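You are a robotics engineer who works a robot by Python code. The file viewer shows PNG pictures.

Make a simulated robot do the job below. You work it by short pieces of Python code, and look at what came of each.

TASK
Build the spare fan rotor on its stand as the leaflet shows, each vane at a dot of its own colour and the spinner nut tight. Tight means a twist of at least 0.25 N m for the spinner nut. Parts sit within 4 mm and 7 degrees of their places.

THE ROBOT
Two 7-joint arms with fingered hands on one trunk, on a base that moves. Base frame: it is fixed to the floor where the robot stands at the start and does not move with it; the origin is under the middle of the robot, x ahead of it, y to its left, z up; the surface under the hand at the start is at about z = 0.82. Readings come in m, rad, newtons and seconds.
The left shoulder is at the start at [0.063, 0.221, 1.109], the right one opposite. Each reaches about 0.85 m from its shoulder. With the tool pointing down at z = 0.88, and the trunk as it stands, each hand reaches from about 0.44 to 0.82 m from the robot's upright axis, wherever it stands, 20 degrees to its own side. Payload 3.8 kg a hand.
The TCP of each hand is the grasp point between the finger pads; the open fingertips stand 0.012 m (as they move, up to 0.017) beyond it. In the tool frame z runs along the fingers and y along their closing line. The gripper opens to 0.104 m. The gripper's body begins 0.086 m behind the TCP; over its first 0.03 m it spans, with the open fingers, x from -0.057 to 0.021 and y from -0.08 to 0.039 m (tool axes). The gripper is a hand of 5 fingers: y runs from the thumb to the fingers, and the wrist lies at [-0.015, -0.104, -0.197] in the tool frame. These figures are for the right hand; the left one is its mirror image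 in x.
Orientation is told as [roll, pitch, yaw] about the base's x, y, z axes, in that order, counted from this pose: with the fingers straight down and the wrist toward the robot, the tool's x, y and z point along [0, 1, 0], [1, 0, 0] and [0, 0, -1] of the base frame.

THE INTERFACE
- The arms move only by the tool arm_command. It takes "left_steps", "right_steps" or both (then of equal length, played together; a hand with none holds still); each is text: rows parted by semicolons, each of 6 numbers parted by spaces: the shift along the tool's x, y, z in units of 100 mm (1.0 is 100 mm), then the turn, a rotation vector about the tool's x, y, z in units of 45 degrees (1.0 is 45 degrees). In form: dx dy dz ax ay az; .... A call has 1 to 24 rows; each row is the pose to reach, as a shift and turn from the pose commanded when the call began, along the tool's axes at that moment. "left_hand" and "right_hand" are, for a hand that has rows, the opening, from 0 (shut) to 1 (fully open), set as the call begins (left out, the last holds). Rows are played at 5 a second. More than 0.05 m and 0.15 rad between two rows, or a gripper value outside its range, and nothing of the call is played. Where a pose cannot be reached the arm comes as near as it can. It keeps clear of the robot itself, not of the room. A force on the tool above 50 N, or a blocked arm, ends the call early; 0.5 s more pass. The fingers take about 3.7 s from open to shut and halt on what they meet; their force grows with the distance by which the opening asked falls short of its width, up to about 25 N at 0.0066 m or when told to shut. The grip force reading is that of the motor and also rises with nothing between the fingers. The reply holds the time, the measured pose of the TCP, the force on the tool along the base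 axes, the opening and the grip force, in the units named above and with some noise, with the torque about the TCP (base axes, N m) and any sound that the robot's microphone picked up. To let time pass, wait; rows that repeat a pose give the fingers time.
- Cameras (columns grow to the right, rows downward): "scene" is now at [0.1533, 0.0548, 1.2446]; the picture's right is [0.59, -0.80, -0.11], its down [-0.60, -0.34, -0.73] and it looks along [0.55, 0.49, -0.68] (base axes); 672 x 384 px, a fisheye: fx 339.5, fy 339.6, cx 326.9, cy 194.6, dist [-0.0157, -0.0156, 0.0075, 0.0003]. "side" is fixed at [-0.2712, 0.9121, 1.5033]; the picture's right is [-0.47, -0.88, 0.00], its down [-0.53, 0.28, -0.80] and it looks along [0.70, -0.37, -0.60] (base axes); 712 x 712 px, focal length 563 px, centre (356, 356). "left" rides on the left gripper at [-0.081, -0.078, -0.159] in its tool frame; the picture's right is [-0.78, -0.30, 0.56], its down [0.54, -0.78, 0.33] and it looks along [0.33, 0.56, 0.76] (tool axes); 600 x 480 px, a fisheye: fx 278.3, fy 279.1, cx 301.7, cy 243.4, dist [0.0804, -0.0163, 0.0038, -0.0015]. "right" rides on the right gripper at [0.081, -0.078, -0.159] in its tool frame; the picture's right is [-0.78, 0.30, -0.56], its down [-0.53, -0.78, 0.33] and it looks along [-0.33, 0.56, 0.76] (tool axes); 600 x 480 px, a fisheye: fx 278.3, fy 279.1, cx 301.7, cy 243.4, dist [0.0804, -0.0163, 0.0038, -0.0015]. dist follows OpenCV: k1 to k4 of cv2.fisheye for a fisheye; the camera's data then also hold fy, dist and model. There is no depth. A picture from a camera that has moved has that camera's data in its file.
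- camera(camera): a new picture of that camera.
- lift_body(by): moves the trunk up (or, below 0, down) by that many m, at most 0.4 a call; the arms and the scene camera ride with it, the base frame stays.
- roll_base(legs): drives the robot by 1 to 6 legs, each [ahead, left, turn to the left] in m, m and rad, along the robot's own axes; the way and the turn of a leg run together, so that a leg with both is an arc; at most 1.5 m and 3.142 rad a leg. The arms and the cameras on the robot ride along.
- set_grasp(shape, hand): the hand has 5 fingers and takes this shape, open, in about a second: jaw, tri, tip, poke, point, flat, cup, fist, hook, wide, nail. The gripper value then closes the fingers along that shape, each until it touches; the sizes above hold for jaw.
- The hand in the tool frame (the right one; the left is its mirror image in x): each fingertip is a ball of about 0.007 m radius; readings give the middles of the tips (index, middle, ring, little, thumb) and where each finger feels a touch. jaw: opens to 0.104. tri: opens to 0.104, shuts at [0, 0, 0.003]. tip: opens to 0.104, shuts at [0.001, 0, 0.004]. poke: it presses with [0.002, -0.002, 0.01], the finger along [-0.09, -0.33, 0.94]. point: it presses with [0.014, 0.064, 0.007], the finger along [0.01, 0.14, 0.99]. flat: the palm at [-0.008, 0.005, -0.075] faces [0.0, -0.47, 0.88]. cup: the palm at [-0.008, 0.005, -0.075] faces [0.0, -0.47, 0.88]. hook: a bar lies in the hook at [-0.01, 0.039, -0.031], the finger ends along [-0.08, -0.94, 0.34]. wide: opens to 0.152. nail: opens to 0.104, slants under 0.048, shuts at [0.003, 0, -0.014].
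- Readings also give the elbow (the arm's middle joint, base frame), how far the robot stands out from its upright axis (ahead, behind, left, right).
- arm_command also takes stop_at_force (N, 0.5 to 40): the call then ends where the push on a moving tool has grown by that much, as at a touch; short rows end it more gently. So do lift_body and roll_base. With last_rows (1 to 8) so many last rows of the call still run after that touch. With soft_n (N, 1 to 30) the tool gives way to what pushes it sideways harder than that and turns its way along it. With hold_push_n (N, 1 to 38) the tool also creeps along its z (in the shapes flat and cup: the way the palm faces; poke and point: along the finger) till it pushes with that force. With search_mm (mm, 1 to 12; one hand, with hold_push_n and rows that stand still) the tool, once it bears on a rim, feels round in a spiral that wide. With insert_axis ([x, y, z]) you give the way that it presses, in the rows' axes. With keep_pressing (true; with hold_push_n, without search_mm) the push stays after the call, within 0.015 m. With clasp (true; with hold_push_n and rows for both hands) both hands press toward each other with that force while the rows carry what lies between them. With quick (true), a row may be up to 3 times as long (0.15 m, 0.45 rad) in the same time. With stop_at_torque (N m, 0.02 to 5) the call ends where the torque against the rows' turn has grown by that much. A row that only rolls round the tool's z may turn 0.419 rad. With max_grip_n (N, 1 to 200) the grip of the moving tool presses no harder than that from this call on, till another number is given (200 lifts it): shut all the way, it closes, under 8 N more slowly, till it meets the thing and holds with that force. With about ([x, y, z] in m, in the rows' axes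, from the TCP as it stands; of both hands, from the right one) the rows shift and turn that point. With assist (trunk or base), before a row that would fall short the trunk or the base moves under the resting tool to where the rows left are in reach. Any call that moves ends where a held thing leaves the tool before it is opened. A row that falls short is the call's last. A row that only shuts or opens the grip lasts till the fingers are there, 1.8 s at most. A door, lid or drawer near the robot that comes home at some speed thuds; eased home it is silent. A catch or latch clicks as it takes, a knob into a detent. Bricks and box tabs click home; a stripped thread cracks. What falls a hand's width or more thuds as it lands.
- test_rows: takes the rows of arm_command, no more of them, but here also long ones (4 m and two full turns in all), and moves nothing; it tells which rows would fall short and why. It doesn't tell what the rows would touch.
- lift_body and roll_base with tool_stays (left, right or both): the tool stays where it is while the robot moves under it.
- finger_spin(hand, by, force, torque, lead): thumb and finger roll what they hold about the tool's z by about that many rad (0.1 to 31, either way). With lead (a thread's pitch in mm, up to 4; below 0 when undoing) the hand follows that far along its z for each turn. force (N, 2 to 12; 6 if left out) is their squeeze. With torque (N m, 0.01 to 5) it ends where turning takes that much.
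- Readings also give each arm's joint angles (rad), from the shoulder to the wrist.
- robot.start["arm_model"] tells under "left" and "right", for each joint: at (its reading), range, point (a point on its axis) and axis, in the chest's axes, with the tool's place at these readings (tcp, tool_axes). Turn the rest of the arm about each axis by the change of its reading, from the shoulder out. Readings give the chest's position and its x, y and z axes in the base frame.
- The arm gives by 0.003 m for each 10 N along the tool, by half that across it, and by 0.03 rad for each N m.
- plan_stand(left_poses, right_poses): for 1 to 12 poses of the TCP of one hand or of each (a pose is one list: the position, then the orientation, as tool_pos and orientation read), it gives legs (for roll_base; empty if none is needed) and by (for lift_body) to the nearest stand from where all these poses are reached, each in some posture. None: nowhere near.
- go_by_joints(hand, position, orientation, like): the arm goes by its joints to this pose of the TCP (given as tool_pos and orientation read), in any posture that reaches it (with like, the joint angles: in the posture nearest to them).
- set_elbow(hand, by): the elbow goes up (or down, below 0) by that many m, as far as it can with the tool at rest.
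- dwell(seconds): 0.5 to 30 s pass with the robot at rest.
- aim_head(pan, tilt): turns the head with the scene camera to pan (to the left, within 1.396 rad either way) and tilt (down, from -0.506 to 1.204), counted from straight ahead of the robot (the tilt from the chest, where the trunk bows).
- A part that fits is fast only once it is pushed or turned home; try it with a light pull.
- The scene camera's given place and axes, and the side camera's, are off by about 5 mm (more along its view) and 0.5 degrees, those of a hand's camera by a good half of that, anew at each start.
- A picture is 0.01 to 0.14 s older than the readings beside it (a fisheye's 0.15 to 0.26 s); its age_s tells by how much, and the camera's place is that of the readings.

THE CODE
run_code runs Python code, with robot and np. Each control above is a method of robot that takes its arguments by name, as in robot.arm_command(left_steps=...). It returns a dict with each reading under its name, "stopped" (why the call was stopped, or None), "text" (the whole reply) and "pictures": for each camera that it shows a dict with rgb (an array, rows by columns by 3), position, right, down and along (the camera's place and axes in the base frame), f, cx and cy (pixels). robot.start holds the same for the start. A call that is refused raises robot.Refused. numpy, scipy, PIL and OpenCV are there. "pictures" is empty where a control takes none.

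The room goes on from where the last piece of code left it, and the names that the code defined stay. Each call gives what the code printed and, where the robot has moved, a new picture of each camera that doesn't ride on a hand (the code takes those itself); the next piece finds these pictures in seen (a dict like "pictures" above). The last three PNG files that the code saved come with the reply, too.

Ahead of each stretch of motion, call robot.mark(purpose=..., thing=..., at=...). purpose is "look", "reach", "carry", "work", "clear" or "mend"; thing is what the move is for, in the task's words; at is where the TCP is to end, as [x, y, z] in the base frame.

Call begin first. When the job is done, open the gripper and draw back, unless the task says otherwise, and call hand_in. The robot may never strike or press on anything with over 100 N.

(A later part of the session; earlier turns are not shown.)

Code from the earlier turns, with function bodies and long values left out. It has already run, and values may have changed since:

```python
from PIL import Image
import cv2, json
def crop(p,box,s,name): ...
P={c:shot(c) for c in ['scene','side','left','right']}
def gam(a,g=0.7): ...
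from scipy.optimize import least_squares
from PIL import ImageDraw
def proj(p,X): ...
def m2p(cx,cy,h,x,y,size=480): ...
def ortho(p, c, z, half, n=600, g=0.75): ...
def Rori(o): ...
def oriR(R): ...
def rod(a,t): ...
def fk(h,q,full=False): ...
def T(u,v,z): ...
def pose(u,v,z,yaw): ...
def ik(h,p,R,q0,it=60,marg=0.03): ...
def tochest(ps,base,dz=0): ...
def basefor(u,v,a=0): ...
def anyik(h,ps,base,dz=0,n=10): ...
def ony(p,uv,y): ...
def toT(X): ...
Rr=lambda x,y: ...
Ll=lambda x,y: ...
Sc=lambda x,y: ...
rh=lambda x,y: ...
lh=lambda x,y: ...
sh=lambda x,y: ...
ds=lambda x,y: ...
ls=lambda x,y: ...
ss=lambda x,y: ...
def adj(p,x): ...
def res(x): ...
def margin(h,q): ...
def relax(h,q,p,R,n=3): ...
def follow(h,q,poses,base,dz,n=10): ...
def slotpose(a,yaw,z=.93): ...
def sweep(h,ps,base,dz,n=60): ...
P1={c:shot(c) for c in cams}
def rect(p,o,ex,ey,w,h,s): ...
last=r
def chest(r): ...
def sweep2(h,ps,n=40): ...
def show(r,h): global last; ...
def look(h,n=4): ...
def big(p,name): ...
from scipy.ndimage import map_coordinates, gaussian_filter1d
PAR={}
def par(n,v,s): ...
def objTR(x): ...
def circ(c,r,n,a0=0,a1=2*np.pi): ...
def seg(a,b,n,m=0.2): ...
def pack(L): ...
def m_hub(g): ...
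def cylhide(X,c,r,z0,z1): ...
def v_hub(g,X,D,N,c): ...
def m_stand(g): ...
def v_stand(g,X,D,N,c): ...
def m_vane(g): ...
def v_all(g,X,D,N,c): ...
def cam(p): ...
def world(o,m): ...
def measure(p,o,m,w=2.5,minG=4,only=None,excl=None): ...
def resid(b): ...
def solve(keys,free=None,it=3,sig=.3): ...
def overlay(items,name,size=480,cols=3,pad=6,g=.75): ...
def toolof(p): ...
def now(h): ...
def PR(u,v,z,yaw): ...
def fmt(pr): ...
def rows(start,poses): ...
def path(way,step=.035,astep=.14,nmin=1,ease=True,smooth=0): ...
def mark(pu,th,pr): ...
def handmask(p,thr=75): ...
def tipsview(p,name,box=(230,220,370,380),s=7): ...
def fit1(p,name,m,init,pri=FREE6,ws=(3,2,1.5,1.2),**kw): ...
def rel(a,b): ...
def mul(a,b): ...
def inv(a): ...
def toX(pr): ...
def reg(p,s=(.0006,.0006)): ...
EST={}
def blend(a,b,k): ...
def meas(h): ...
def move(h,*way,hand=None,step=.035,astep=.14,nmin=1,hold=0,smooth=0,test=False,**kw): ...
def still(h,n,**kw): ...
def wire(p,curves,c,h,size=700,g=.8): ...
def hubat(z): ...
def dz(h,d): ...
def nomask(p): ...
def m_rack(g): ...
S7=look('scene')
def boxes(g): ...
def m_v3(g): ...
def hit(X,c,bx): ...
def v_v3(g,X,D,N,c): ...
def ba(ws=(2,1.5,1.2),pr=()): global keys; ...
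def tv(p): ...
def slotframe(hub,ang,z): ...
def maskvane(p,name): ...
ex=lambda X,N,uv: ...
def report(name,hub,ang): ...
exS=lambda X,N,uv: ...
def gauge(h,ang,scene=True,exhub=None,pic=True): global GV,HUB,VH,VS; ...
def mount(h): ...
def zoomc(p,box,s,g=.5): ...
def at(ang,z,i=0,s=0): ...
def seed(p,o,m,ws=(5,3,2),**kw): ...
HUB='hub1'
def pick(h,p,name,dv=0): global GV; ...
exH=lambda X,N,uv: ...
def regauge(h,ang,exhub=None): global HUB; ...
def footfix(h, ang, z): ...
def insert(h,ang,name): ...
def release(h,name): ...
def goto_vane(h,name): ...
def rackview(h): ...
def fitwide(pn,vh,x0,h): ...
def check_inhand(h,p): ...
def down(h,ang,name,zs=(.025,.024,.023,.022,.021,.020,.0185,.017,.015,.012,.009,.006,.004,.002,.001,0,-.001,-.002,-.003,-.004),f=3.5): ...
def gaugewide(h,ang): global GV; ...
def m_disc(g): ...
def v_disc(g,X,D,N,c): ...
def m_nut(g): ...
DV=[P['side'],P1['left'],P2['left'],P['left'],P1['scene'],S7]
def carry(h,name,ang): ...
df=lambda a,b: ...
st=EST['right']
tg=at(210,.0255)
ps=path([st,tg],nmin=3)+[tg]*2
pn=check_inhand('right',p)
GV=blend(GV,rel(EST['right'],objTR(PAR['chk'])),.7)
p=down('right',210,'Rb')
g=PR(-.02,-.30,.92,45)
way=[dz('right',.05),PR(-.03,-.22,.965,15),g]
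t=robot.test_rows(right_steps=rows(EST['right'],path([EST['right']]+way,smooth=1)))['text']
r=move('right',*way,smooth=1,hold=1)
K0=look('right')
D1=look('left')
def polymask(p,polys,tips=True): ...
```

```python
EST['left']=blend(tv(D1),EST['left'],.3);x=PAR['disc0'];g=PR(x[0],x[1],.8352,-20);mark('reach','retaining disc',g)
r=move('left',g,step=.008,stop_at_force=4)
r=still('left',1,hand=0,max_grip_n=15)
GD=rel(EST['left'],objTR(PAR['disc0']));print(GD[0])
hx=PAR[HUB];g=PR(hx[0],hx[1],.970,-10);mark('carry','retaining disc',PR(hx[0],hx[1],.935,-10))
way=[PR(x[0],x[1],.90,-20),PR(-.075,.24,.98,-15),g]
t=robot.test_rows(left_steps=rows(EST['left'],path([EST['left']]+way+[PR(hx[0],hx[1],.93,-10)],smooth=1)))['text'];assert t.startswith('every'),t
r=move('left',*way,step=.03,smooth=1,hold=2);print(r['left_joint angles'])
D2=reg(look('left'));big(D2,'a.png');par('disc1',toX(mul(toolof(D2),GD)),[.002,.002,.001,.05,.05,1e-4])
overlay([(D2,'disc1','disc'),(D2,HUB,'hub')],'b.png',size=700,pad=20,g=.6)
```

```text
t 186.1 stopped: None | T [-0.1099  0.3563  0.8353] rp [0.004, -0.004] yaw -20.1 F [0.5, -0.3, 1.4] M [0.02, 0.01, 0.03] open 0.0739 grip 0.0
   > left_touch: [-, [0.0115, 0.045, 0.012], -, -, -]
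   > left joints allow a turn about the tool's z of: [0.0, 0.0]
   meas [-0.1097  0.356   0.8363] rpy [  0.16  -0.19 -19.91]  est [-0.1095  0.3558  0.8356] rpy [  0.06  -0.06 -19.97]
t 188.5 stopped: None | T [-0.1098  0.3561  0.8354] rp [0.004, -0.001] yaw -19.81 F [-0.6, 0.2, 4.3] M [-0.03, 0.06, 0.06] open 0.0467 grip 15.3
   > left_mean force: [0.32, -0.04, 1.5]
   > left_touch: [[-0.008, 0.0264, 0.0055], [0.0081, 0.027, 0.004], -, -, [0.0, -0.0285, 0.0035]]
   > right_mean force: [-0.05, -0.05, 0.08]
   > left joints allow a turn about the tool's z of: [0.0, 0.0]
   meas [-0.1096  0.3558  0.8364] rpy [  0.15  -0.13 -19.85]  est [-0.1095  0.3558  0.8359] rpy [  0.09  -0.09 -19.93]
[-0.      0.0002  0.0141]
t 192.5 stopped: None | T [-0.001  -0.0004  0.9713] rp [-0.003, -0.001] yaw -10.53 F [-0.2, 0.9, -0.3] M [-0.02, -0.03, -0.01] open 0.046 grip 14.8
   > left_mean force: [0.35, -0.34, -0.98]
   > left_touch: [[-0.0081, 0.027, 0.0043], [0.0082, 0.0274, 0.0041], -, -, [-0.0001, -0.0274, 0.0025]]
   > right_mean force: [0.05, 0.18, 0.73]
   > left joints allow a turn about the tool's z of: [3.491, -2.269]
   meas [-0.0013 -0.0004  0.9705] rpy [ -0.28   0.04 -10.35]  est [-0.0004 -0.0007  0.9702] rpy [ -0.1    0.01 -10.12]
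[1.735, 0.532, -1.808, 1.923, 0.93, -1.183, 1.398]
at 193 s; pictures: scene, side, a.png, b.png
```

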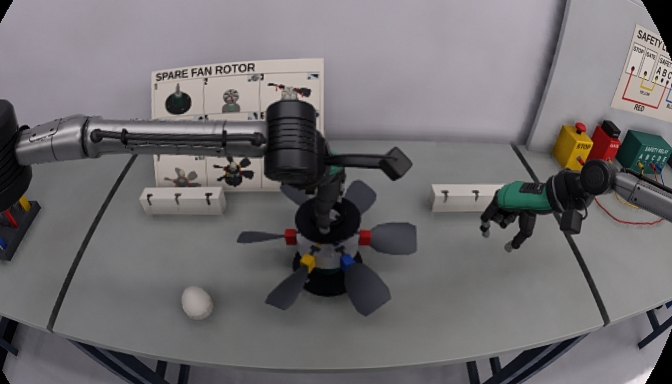

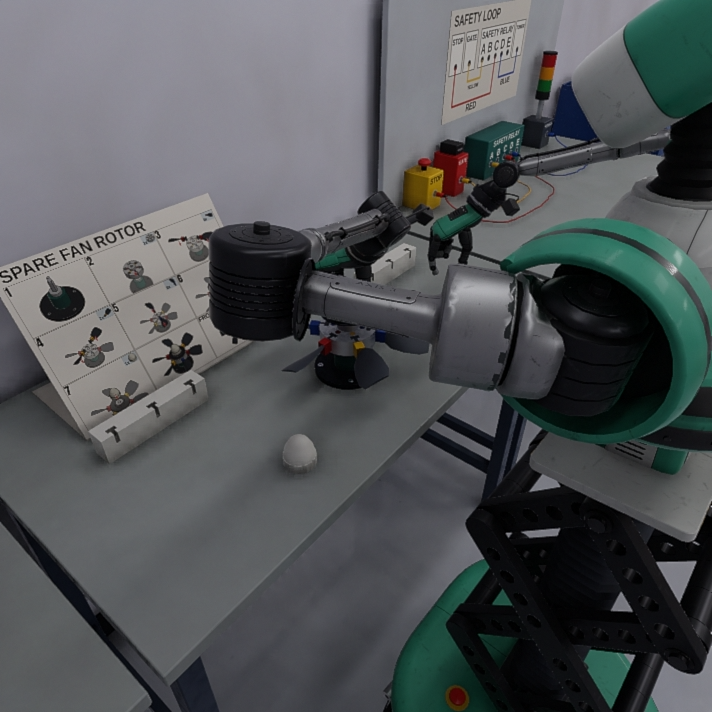

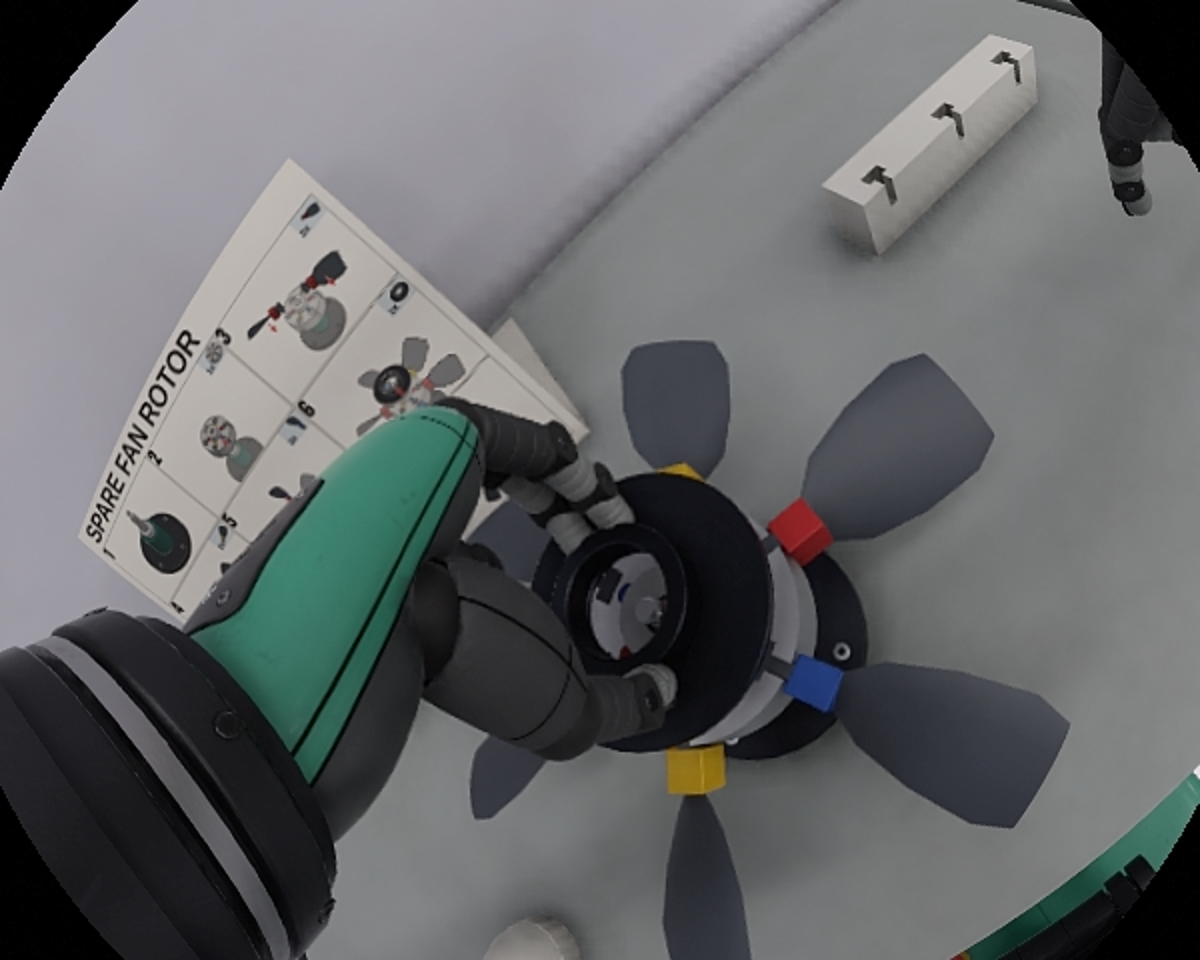

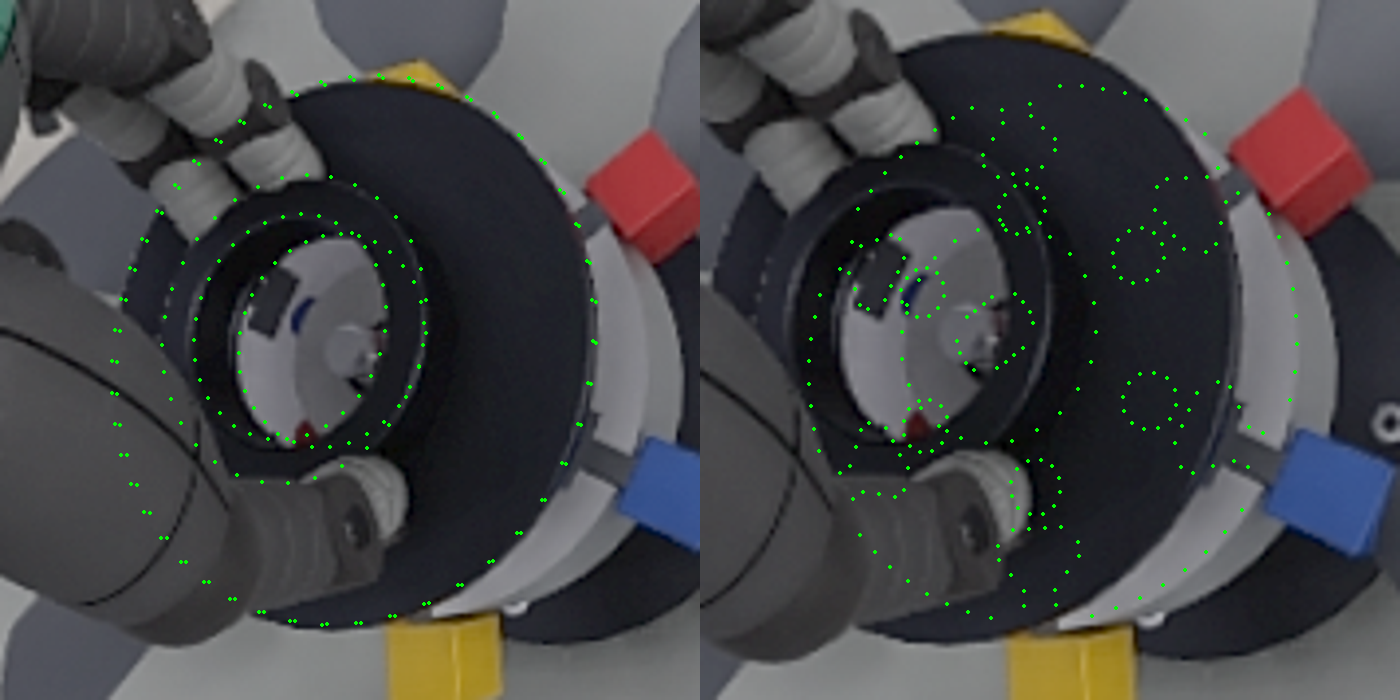

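```python
def discmask(p,name,extra=()):
    q=nomask(p);X,_,N=world(name,'disc');uv=proj(cam(p),X);m=np.zeros(p['rgb'].shape[:2],np.uint8)
    f=lambda n:cv2.fillPoly(np.zeros_like(m),[uv[N==n].round().astype(np.int32)],1)
    m=(f('dot_')|f('dob')|f('dct'))&~(f('dit')&f('dib'))&1;m=cv2.dilate(m,np.ones((5,5),np.uint8))
    for pl in extra: cv2.fillPoly(m,[np.array(pl,np.int32)],1)
    q['mask']=m;return q
HP=[[(230,270),(275,297),(295,335),(335,328),(342,350),(330,366),(295,380),(230,400)],[(240,215),(305,228),(321,260),(284,281),(240,250)]]
for a in (30,90,150,210,270,330):
    x=toX(slotframe(HUB,a,-.001));x[4]=-.02;par('in%d'%a,x,[.0005,.0005,.0005,.005,.01,.01])
S9=reg(look('scene',6));K1=reg(look('right'))
SP=[[(315,150),(350,150),(345,200),(334,234),(314,234)]]
def fithub(views,name,ws=(3,2,1.2)):
    for w in ws:
        kk=[]
        for p,ex,angs in views:
            q=discmask(p,name,ex);kk+=[measure(q,HUB,'hub',w=w,only=['rim','slot','boss'])]+[measure(q,'in%d'%a,'v3',w=w,only=['ctop']) for a in angs]
            kk.append(measure(polymask(nomask(p),ex),name,'disc',w=w,minG=3,only=['dot_','dob','dit','dib'] if p['cam']=='left' else ['dot_','dob']))
        sd=solve(kk,free=[p['id'] for p,_,_ in views]+[name]+['in%d'%a for a in (30,90,150,210,270,330)])
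    print('disc-hub mm',((PAR[name][:3]-PAR[HUB][:3])*1e3).round(2),np.degrees(PAR[name][3:5]).round(2),sd[name]*1e3,[PAR[p['id']][:3] for p,_,_ in views])
fithub([(D2,HP,(150,210,270)),(S9,SP,(90,150,210,270)),(K1,[],(210,270,330))],'disc1')
overlay([(D2,'disc1','disc'),(D2,HUB,'hub'),(S9,'disc1','disc'),(K1,HUB,'hub')],'b.png',size=600,pad=20,g=.6,cols=2)
```

```text
disc-hub mm [-0.89 -0.11 35.12] [ 0.11 -0.37] [0.1266 0.119  0.2022 3.8073 3.181  0.1   ] [array([-0.0003, -0.0015,  0.0004]), array([ 0.0002, -0.0001,  0.0001]), array([-0.0001,  0.0005,  0.0002])]
at 193 s; pictures: b.png
```

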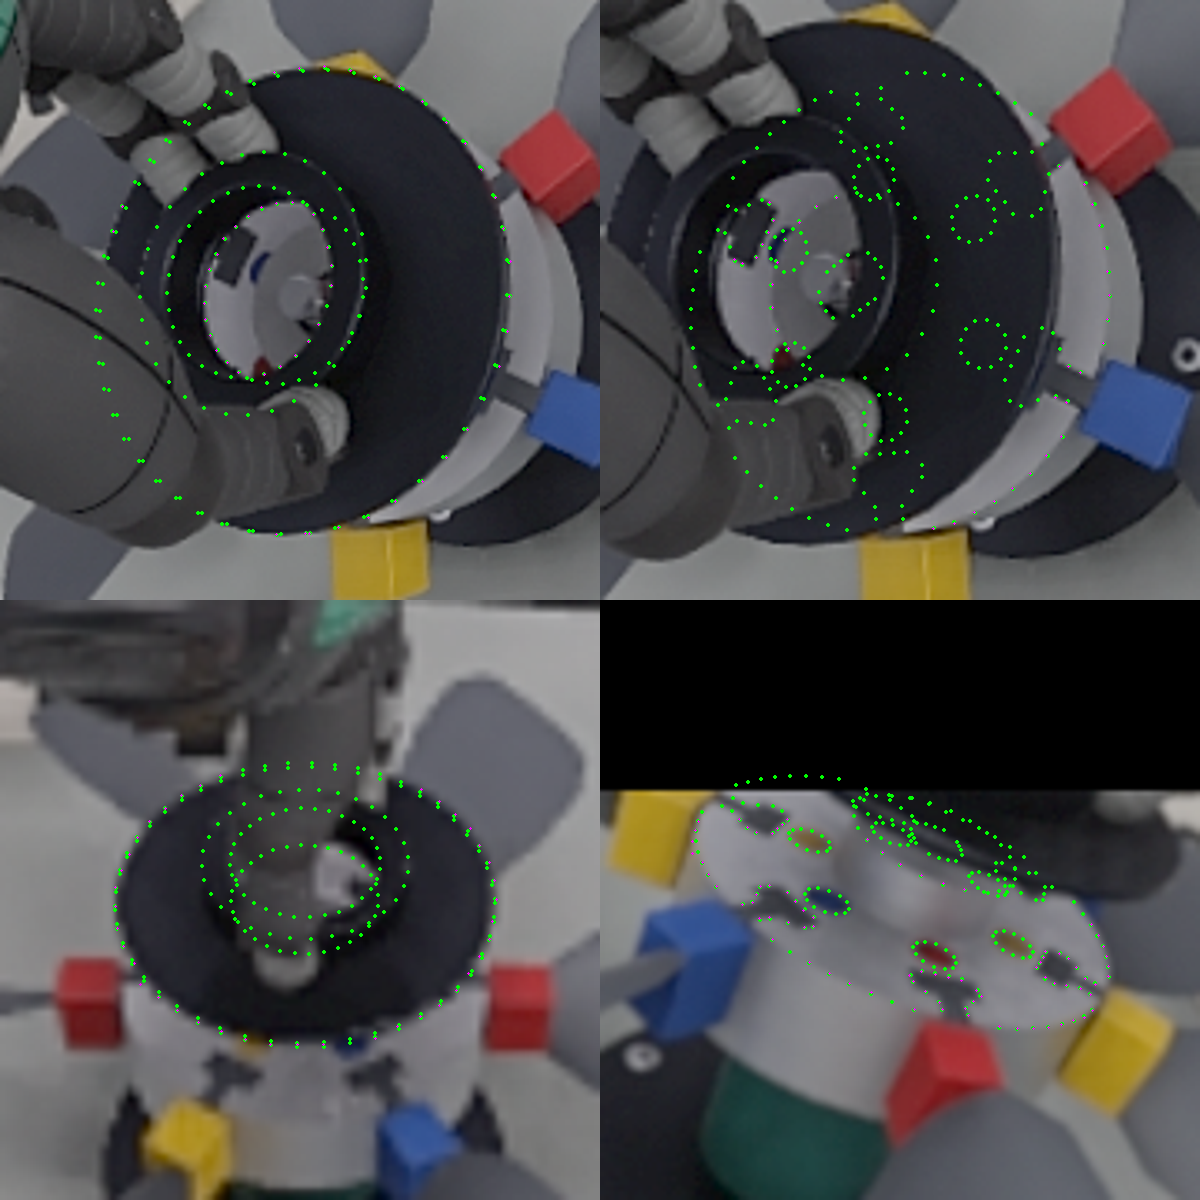

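```python
EST['left']=tv(D2);GD=rel(EST['left'],objTR(PAR['disc1']))
def discat(z): return EST['left'][0]+T(hx[0],hx[1],hx[2]+z)-mul(EST['left'],GD)[0],EST['left'][1]
zs=[.031,.026,.021,.018,.016,.0145,.013,.0115,.010,.007,.004,.002,.001,0,-.001,-.002,-.003]
r=robot.arm_command(left_steps=rows(EST['left'],[discat(z) for z in zs]),stop_at_force=4);show(r,'left');EST['left']=meas('left');print(fmt(EST['left']))
D3=reg(look('left'));S9=reg(look('scene',6));K1=reg(look('right'));par('disc2',toX(mul(EST['left'],GD)),[.002,.002,.001,.05,.05,1e-4])
fithub([(D3,HP,(150,210,270)),(S9,[[(315,150),(350,150),(345,200),(335,251),(313,251)]],(90,150,210,270)),(K1,[],(210,270,330))],'disc2')
overlay([(D3,'disc2','disc'),(S9,'disc2','disc'),(K1,'disc2','disc')],'b.png',size=520,pad=20,g=.6)
```

```text
t 195.9 stopped: stopped in row 15 (left hand): the force on the tool changed by as much as was asked; the commanded pose now lies on the row's line, as far along as the tool got | T [-0.0008 -0.0004  0.9351] rp [-0.002, -0.001] yaw -10.53 F [0.2, -0.4, -1.0] M [-0.02, -0.02, -0.02] open 0.046 grip 14.5
   > left_touch: [[-0.0082, 0.0256, 0.0041], [0.0085, 0.0279, 0.0043], -, -, [0.0005, -0.027, 0.0033]]
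   > left joints allow a turn about the tool's z of: [3.491, -2.269]
   > stopped in row 15 (left hand): the force on the tool changed by as much as was asked; the commanded pose now lies on the row's line, as far along as the tool got
[ 0.     -0.0006  0.936 ] rpy [ -0.18   0.08 -10.33]
disc-hub mm [0.71 0.45 1.3 ] [ 0.34 -0.35] [0.2438 0.2386 0.2904 4.4292 3.1472 0.1   ] [array([ 0.0005, -0.0005,  0.0008]), array([-0.0003, -0.0004,  0.0001]), array([-0.    , -0.0002, -0.0001])]
at 196 s; pictures: scene, side, b.png
```

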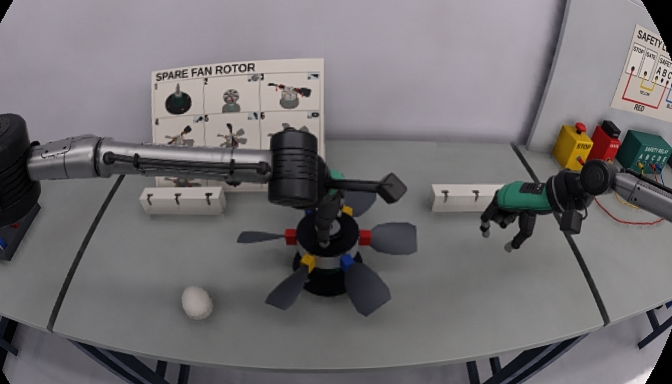

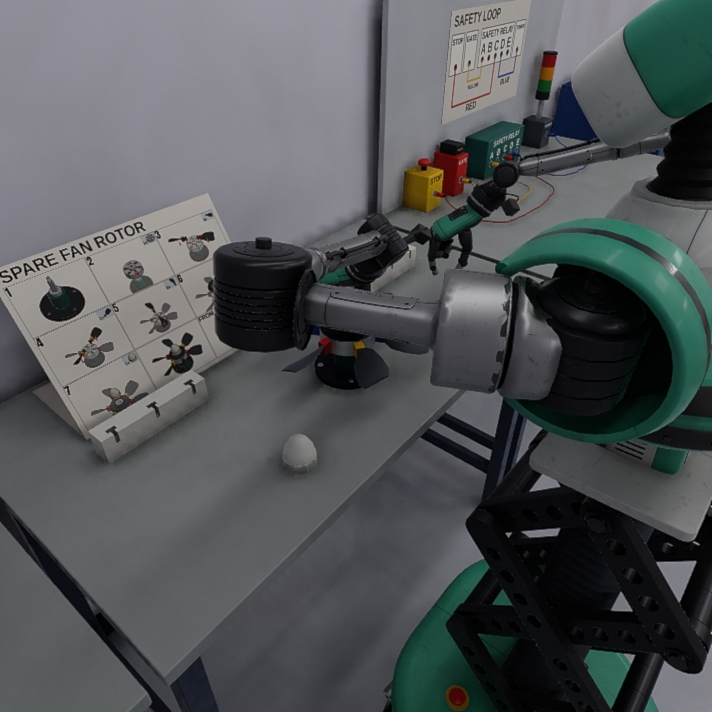

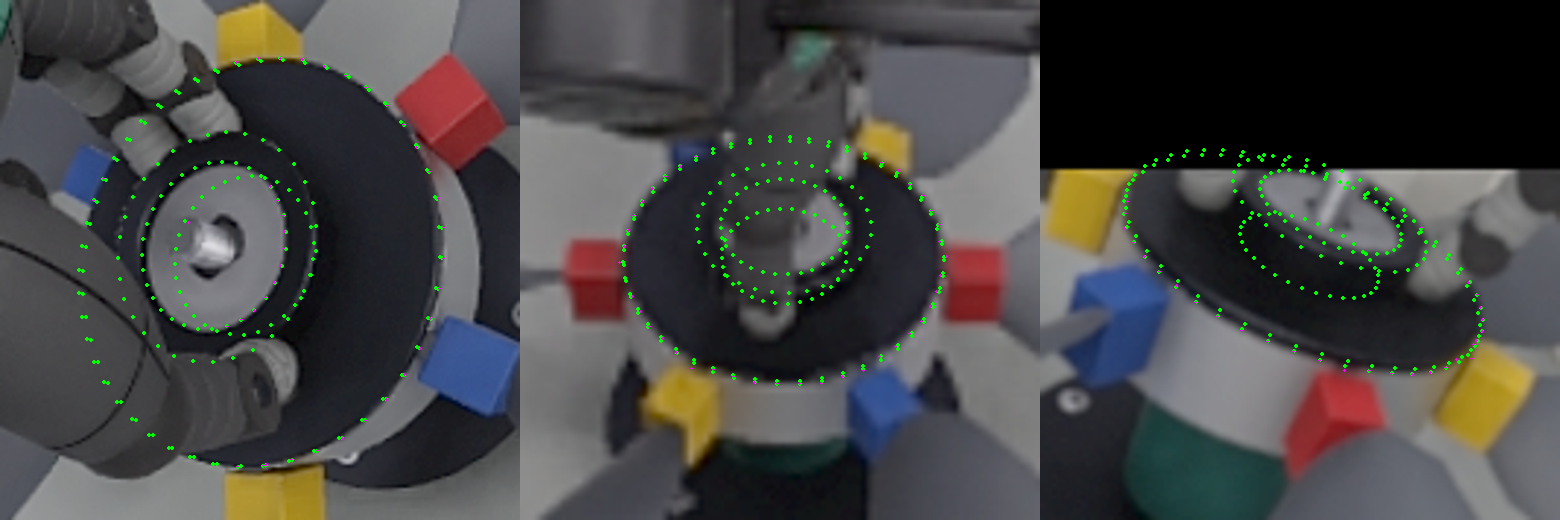

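```python
r=move('left',dz('left',-.0015))
mark('clear','retaining disc',dz('left',.04));r=still('left',1,hand=.72,max_grip_n=200)
g=PR(-.0975,.229,.895,-10);mark('reach','spinner nut',PR(-.0975,.229,.835,-10))
way=[dz('left',.045),PR(-.09,.21,.965,-10),g]
t=robot.test_rows(left_steps=rows(EST['left'],path([EST['left']]+way+[PR(-.0975,.229,.834,-10)],smooth=1)))['text'];assert t.startswith('every'),t
r=move('left',*way,step=.03,smooth=.7,hold=2);print(r['left_joint angles'],r['left_fingertips'])
N1=reg(look('left'));big(N1,'a.png');S10=reg(look('scene',6));E10=reg(look('side',6));K2=reg(look('right'))
overlay([(N1,'nut0','nut'),(S10,'disc2','disc'),(K2,'disc2','disc')],'b.png',size=520,pad=20,g=.6)
```

```text
t 196.6 stopped: None | T [-0.0011 -0.0001  0.9349] rp [-0.003, -0.001] yaw -10.53 F [-0.2, -0.8, 2.7] M [0.02, 0.01, -0.01] open 0.046 grip 14.7
   > left_touch: [[-0.0083, 0.0252, 0.0041], [0.0079, 0.0268, 0.0035], -, -, [-0.0007, -0.0276, 0.0038]]
   > left joints allow a turn about the tool's z of: [3.491, -2.269]
   meas [-0.0003 -0.0003  0.9358] rpy [ -0.2    0.04 -10.32]  est [-0.0001 -0.0005  0.935 ] rpy [ -0.18   0.06 -10.33]
t 199.1 stopped: None | T [-0.0018 -0.0015  0.9356] rp [-0.003, -0.001] yaw -10.53 F [-2.1, -0.2, 4.4] M [-0.02, 0.02, 0.01] open 0.0507 grip 4.7
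   > left_mean force: [-0.39, -0.05, 2.55]
   > left_touch: [[-0.0069, 0.0293, 0.0048], [0.0088, 0.0303, 0.0056], -, -, [-0.0014, -0.029, 0.006]]
   > right_mean force: [0.02, 0.01, 0.23]
   > left joints allow a turn about the tool's z of: [3.491, -2.269]
   meas [-0.0013 -0.0016  0.9357] rpy [ -0.38   0.09 -10.39]  est [-0.0005 -0.0009  0.9352] rpy [ -0.25   0.07 -10.35]
t 200.1 stopped: stopped in row 4 (left hand): the held thing left the tool; the commanded pose is now the measured one | T [-0.012   0.0259  0.9781] rp [-0.003, -0.004] yaw -10.07 F [0.5, 1.0, -0.1] M [-0.01, -0.01, 0.0] open 0.073 grip 0.1
   > left joints allow a turn about the tool's z of: [3.665, -2.094]
   > stopped in row 4 (left hand): the held thing left the tool; the commanded pose is now the measured one
   meas [-0.0125  0.0259  0.978 ] rpy [-0.33  0.01 -9.86]  est [-0.0125  0.0259  0.978 ] rpy [-0.33  0.01 -9.86]
[1.73, 0.637, -1.782, 2.016, 0.92, -1.206, 1.379] [[-0.0093, 0.0438, 0.004], [0.0077, 0.0433, 0.0041], [0.0247, -0.0069, -0.055], [0.0375, -0.0085, -0.062], [-0.0003, -0.0446, 0.0027]]
at 200 s; pictures: scene, side, a.png, b.png
```

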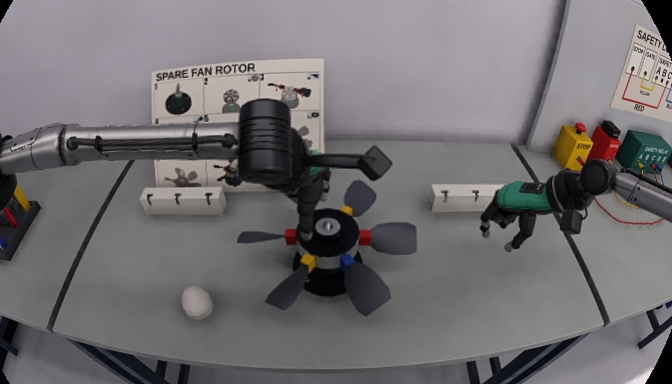

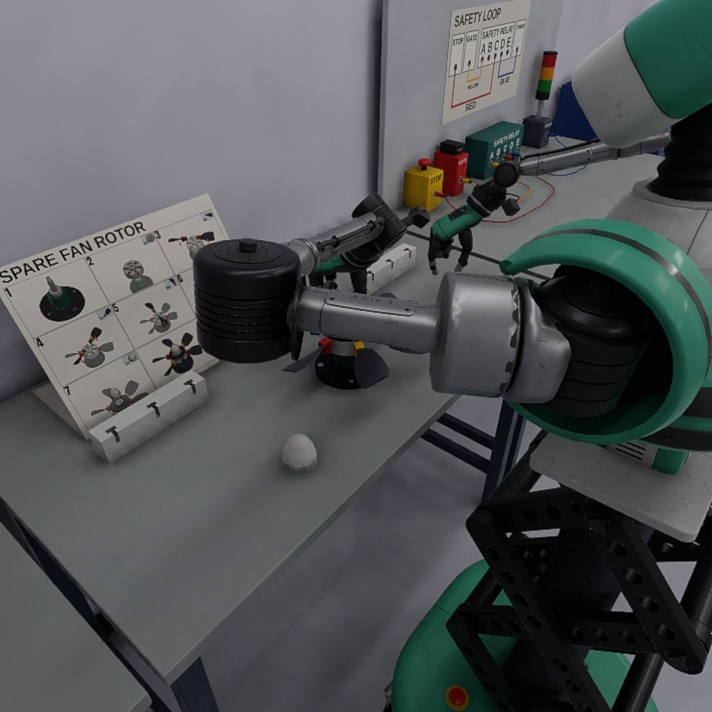

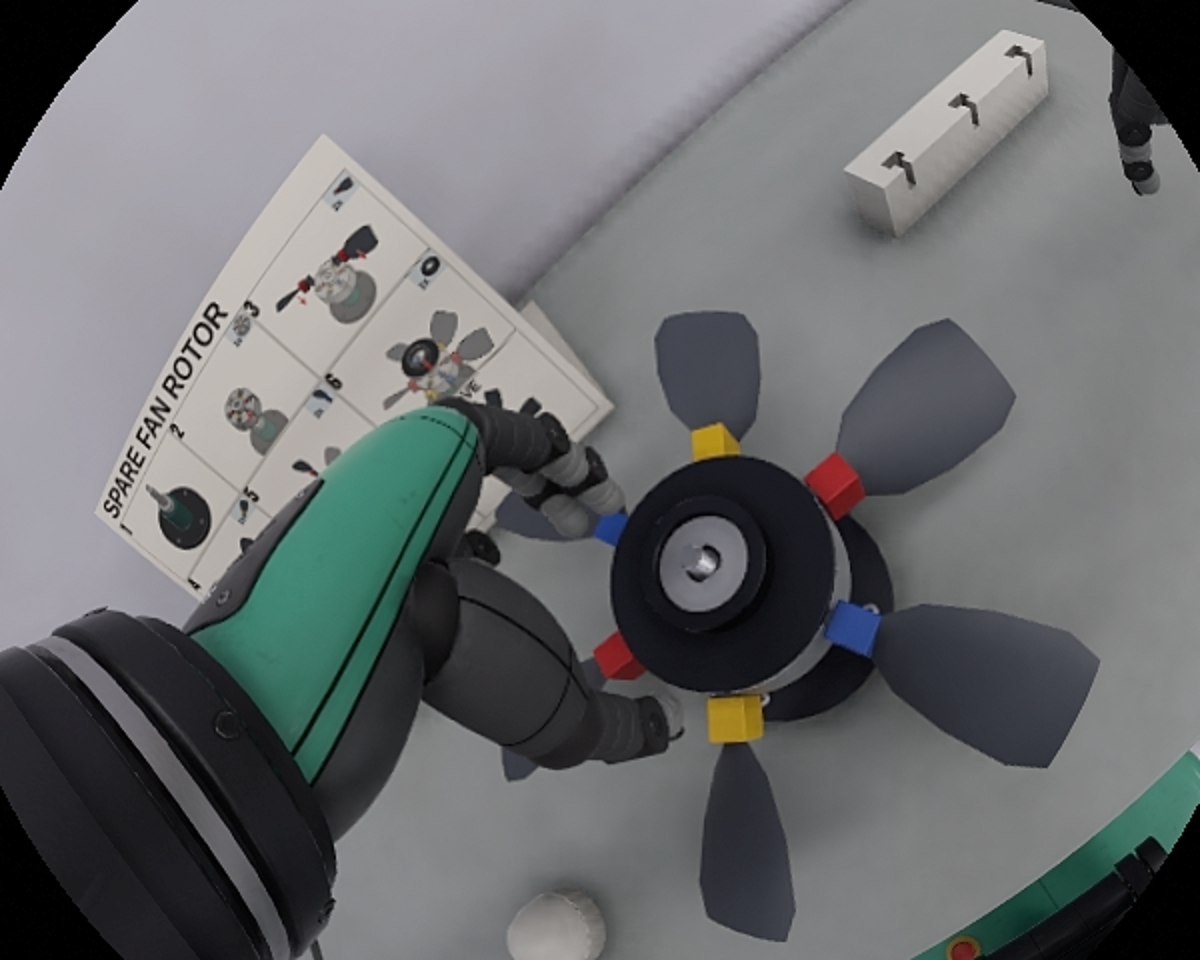

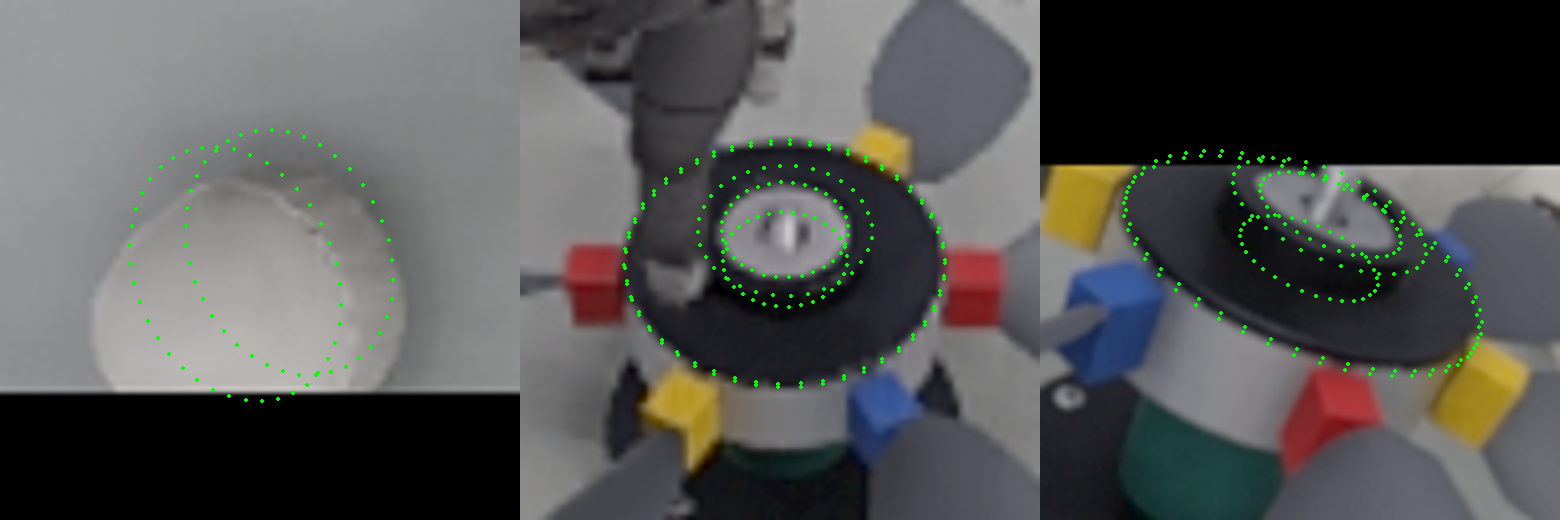

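```python
N0=N1
r=move('left',PR(-.09,.21,.965,-10),g,step=.03,smooth=1,hold=2);print(r['left_joint angles'])
N1=reg(look('left'));N1['tips']=np.array(last['left_fingertips']);big(N1,'a.png');S10=reg(look('scene',6));E10=reg(look('side',6));K2=reg(look('right'))
fithub([(N0,[[(280,220),(320,235),(312,275),(270,270)],[(290,345),(345,343),(345,380),(290,385)]],(150,210,270,330)),(S10,[],(30,90,150,210,270,330)),(K2,[],(210,270,330))],'disc2')
print(PAR['stand'],PAR[HUB])
PAR['nut0'][:2]=[-.0975,.229]
overlay([(N1,'nut0','nut'),(D1,'nut0','nut'),(P['side'],'nut0','nut')],'b.png',size=520,pad=16,g=.8)
```

```text
t 203.1 stopped: None | T [-0.0956  0.2296  0.8957] rp [0.004, -0.003] yaw -10.07 F [0.3, 0.3, -0.1] M [0.02, 0.02, 0.01] open 0.0756 grip 0.0
   > left_mean force: [-0.01, 0.06, -0.18]
   > right_mean force: [-0.52, 0.15, 0.11]
   > left joints allow a turn about the tool's z of: [3.84, -1.92]
   meas [-0.0961  0.2295  0.8954] rpy [ 0.21  0.1  -9.91]  est [-0.097   0.2292  0.8951] rpy [ 0.07  0.04 -9.97]
[1.581, 1.433, -1.963, 2.368, 0.621, -0.888, 1.115]
disc-hub mm [0.44 0.5  1.62] [ 0.6  -0.57] [0.28   0.2365 0.3047 4.7261 3.4061 0.1   ] [array([ 0.0003, -0.0021, -0.0003]), array([-0.0004,  0.    ,  0.0003]), array([0.0002, 0.0003, 0.0007])]
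[-0.0006 -0.0009  0.89    0.      0.      0.0209] [ 0.     -0.0008  0.921   0.0001  0.      1.5672]
at 203 s; pictures: scene, side, a.png, b.png
```

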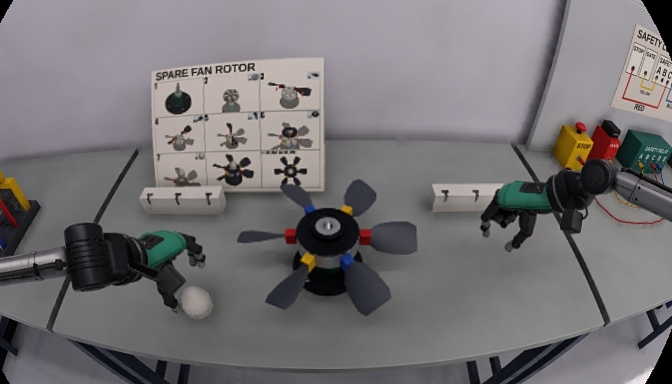

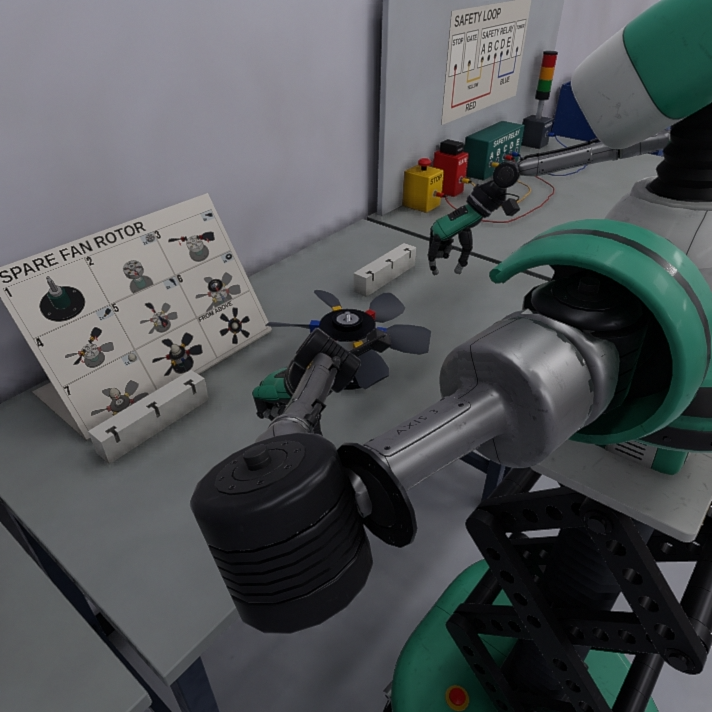

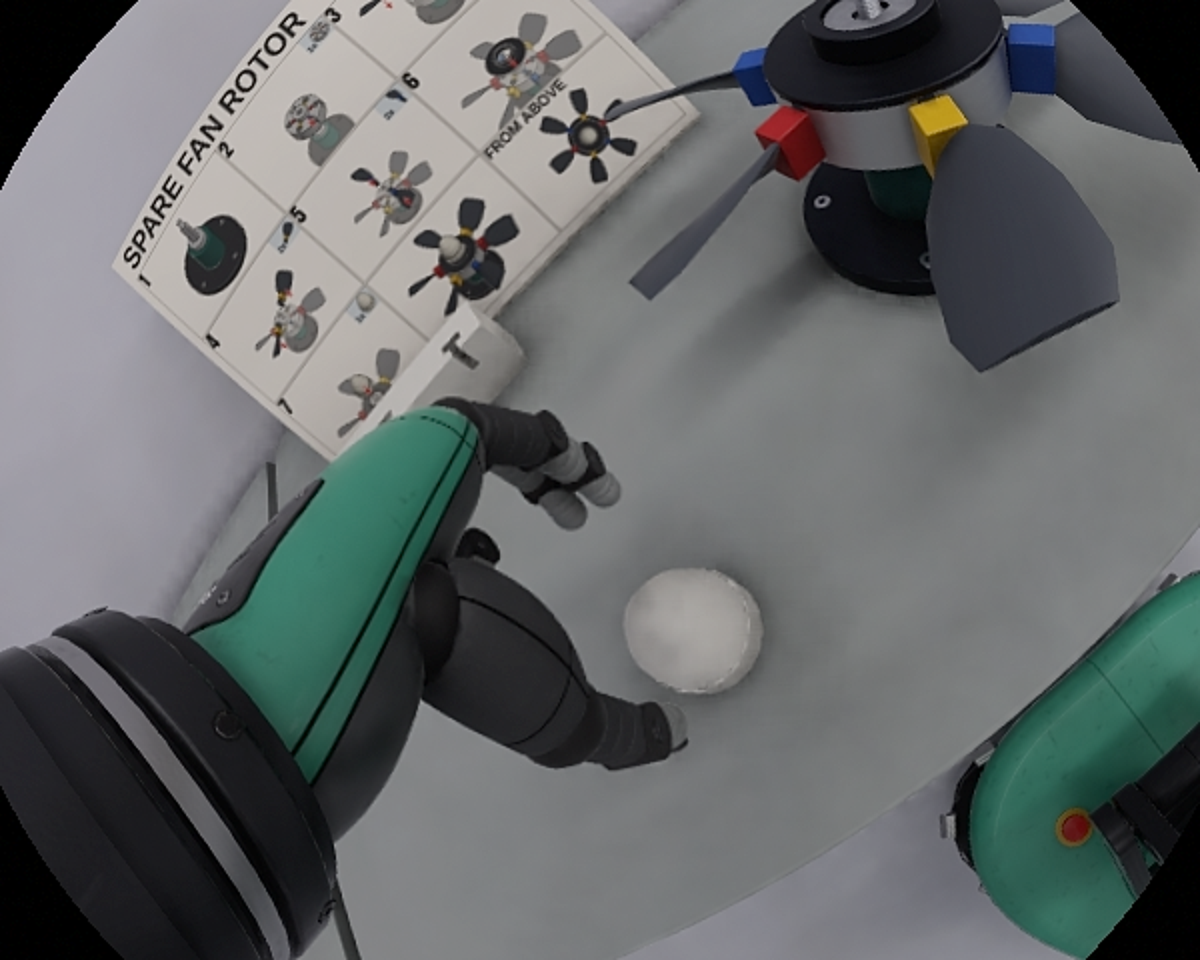

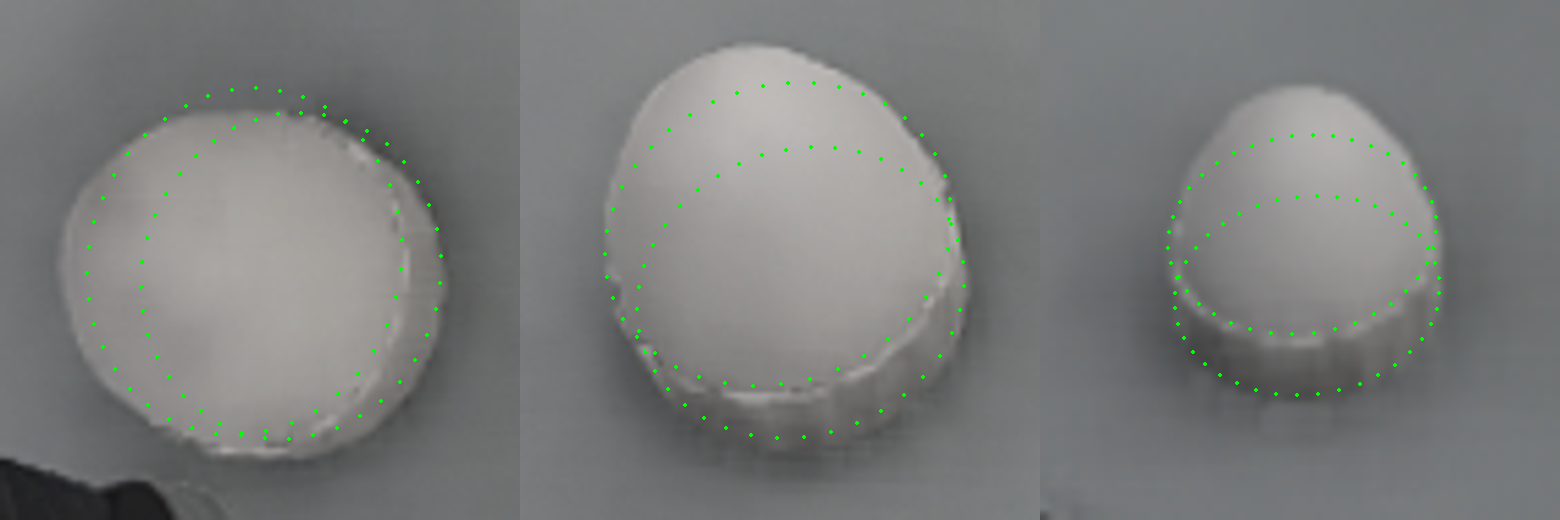

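```python
for w in (3,2,1.2): solve([measure(N1,'in%d'%a,'v3',w=w,only=['ctop']) for a in (30,90,150,210)],free=[N1['id']])
print(PAR[N1['id']],fmt(tv(N1)))
def prof(g):
    R,hb,Rd,H,a,b=g;s=np.linspace(0,1,40);s=np.sin(s*np.pi/2)
    return np.r_[np.linspace(0,hb,8),hb+H*s],np.r_[[R]*8,Rd*np.maximum(1-s**a,0)**b]
def support(p,x,g,dirs):
    z,rr=prof(g);a=np.linspace(0,2*np.pi,72,endpoint=False);X=np.stack([rr[:,None]*np.cos(a),rr[:,None]*np.sin(a),z[:,None]+0*a],-1).reshape(-1,3)
    t,R=objTR(x);uv=proj(p,t+X@R.T);d=uv@dirs.T;return d.max(0),uv[d.argmax(0)]
AN=np.linspace(0,2*np.pi,48,endpoint=False);DIRS=np.stack([np.cos(AN),np.sin(AN)],1)
def nutedges(p,x,g,w,minG=5):
    _,uv=support(cam(p),x,g,DIRS);s=np.arange(-w-1,w+1.01,.125);S=uv[:,None]+s[None,:,None]*DIRS[:,None]
    I=cv2.remap(p['rgb'].astype(np.float32),S[...,0].astype(np.float32),S[...,1].astype(np.float32),cv2.INTER_CUBIC)[...,0]
    G=-gaussian_filter1d(I,4,axis=1,order=1,mode='nearest')[:,8:-8]*8;j=G.argmax(1);ok=(G.max(1)>minG)&(j>0)&(j<G.shape[1]-1)&(uv[:,1]>4)&(uv[:,1]<p['rgb'].shape[0]-4)
    if 'mask' in p: ok&=map_coordinates(p['mask'],uv.T[::-1],order=0,mode='nearest')==0
    return ok,uv+s[8:-8][j][:,None]*DIRS
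def nutfit(views,x0,sx,g0,sg_,ws=(5,3,1.5)):
    x=np.array(x0,float);g=np.array(g0,float)
    for w in ws:
        E=[nutedges(p,x,g,w) for p in views];C=[cam(p) for p in views]
        def f(v):
            xx=x0+v[:6]*sx;gg=g0+v[6:]*sg_
            return np.concatenate([v]+[((support(c,xx,gg,DIRS)[0]-(e*DIRS).sum(1))[ok])/.5 for c,(ok,e) in zip(C,E)])
        s=least_squares(f,np.r_[(x-x0)/sx,(g-g0)/sg_],loss='soft_l1',diff_step=None,max_nfev=15);x=x0+s.x[:6]*sx;g=g0+s.x[6:]*sg_
    return x,g
def nutpic(views,x,g,name,size=500):
    out=[]
    for p in views:
        uv=support(cam(p),x,g,DIRS)[1];c=uv.mean(0).round().astype(int);h=int(np.ptp(uv,axis=0).max()/2*1.5)
        im=Image.fromarray(gam(p['rgb'],.7)).crop((c[0]-h,c[1]-h,c[0]+h,c[1]+h)).resize((size,size),Image.BICUBIC);dr=ImageDraw.Draw(im)
        for a,b in (uv+.5-c+h)*size/2/h: dr.ellipse((a-1,b-1,a+1,b+1),fill=(0,255,0))
        out.append(np.array(im))
    Image.fromarray(np.hstack(out)).save(name)
NV=[N1,nomask(D1),P['side'],P1['left'],P1['scene'],S7,P['scene']]
xn,gn=nutfit(NV,np.array([-.098,.229,.8215,0,0,0]),np.array([.005,.005,.0003,1e-5,1e-5,1e-5]),np.array([.027,.016,.0255,.04,2,.5]),np.array([.001,.0005,.001,.005,.3,.1]))
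print(xn,gn);nutpic(NV[:3]+[P['scene']],xn,gn,'b.png',390)
par('disc3',[0,-.0008,.921,0,0,0],[.002,.002,.002,.05,.05,1e-4])
for w in (2,1.2): solve([measure(p,'disc3','disc',w=w,only=['dot_','dob']) for p in (N0,N1,S10,K2)],free=['disc3'])
print(PAR['disc3']);crop(N1,(360,0,540,110),8,'a.png')
move('left',PR(xn[0],xn[1],.8345,-10),PR(xn[0],xn[1],.94,-10),PR(-.06,.14,.985,20),PR(0,0,.975,55),PR(0,0,.95,55),PR(0,0,.95,-20),PR(0,0,.95,-95),test=True,step=.06,astep=.3)
```

```text
[-0.0013 -0.0006  0.0004  0.0003 -0.0003 -0.0002] [-0.0953  0.2301  0.8957] rpy [ 0.21  0.08 -9.9 ]
[-0.0992  0.2305  0.8217  0.      0.     -0.    ] [0.0268 0.016  0.0257 0.0385 1.8316 0.579 ]
[ 0.0003  0.      0.9218 -0.0019 -0.0093  0.    ]
18 ['every row is in reach']
at 203 s; pictures: scene, side, b.png, a.png
```

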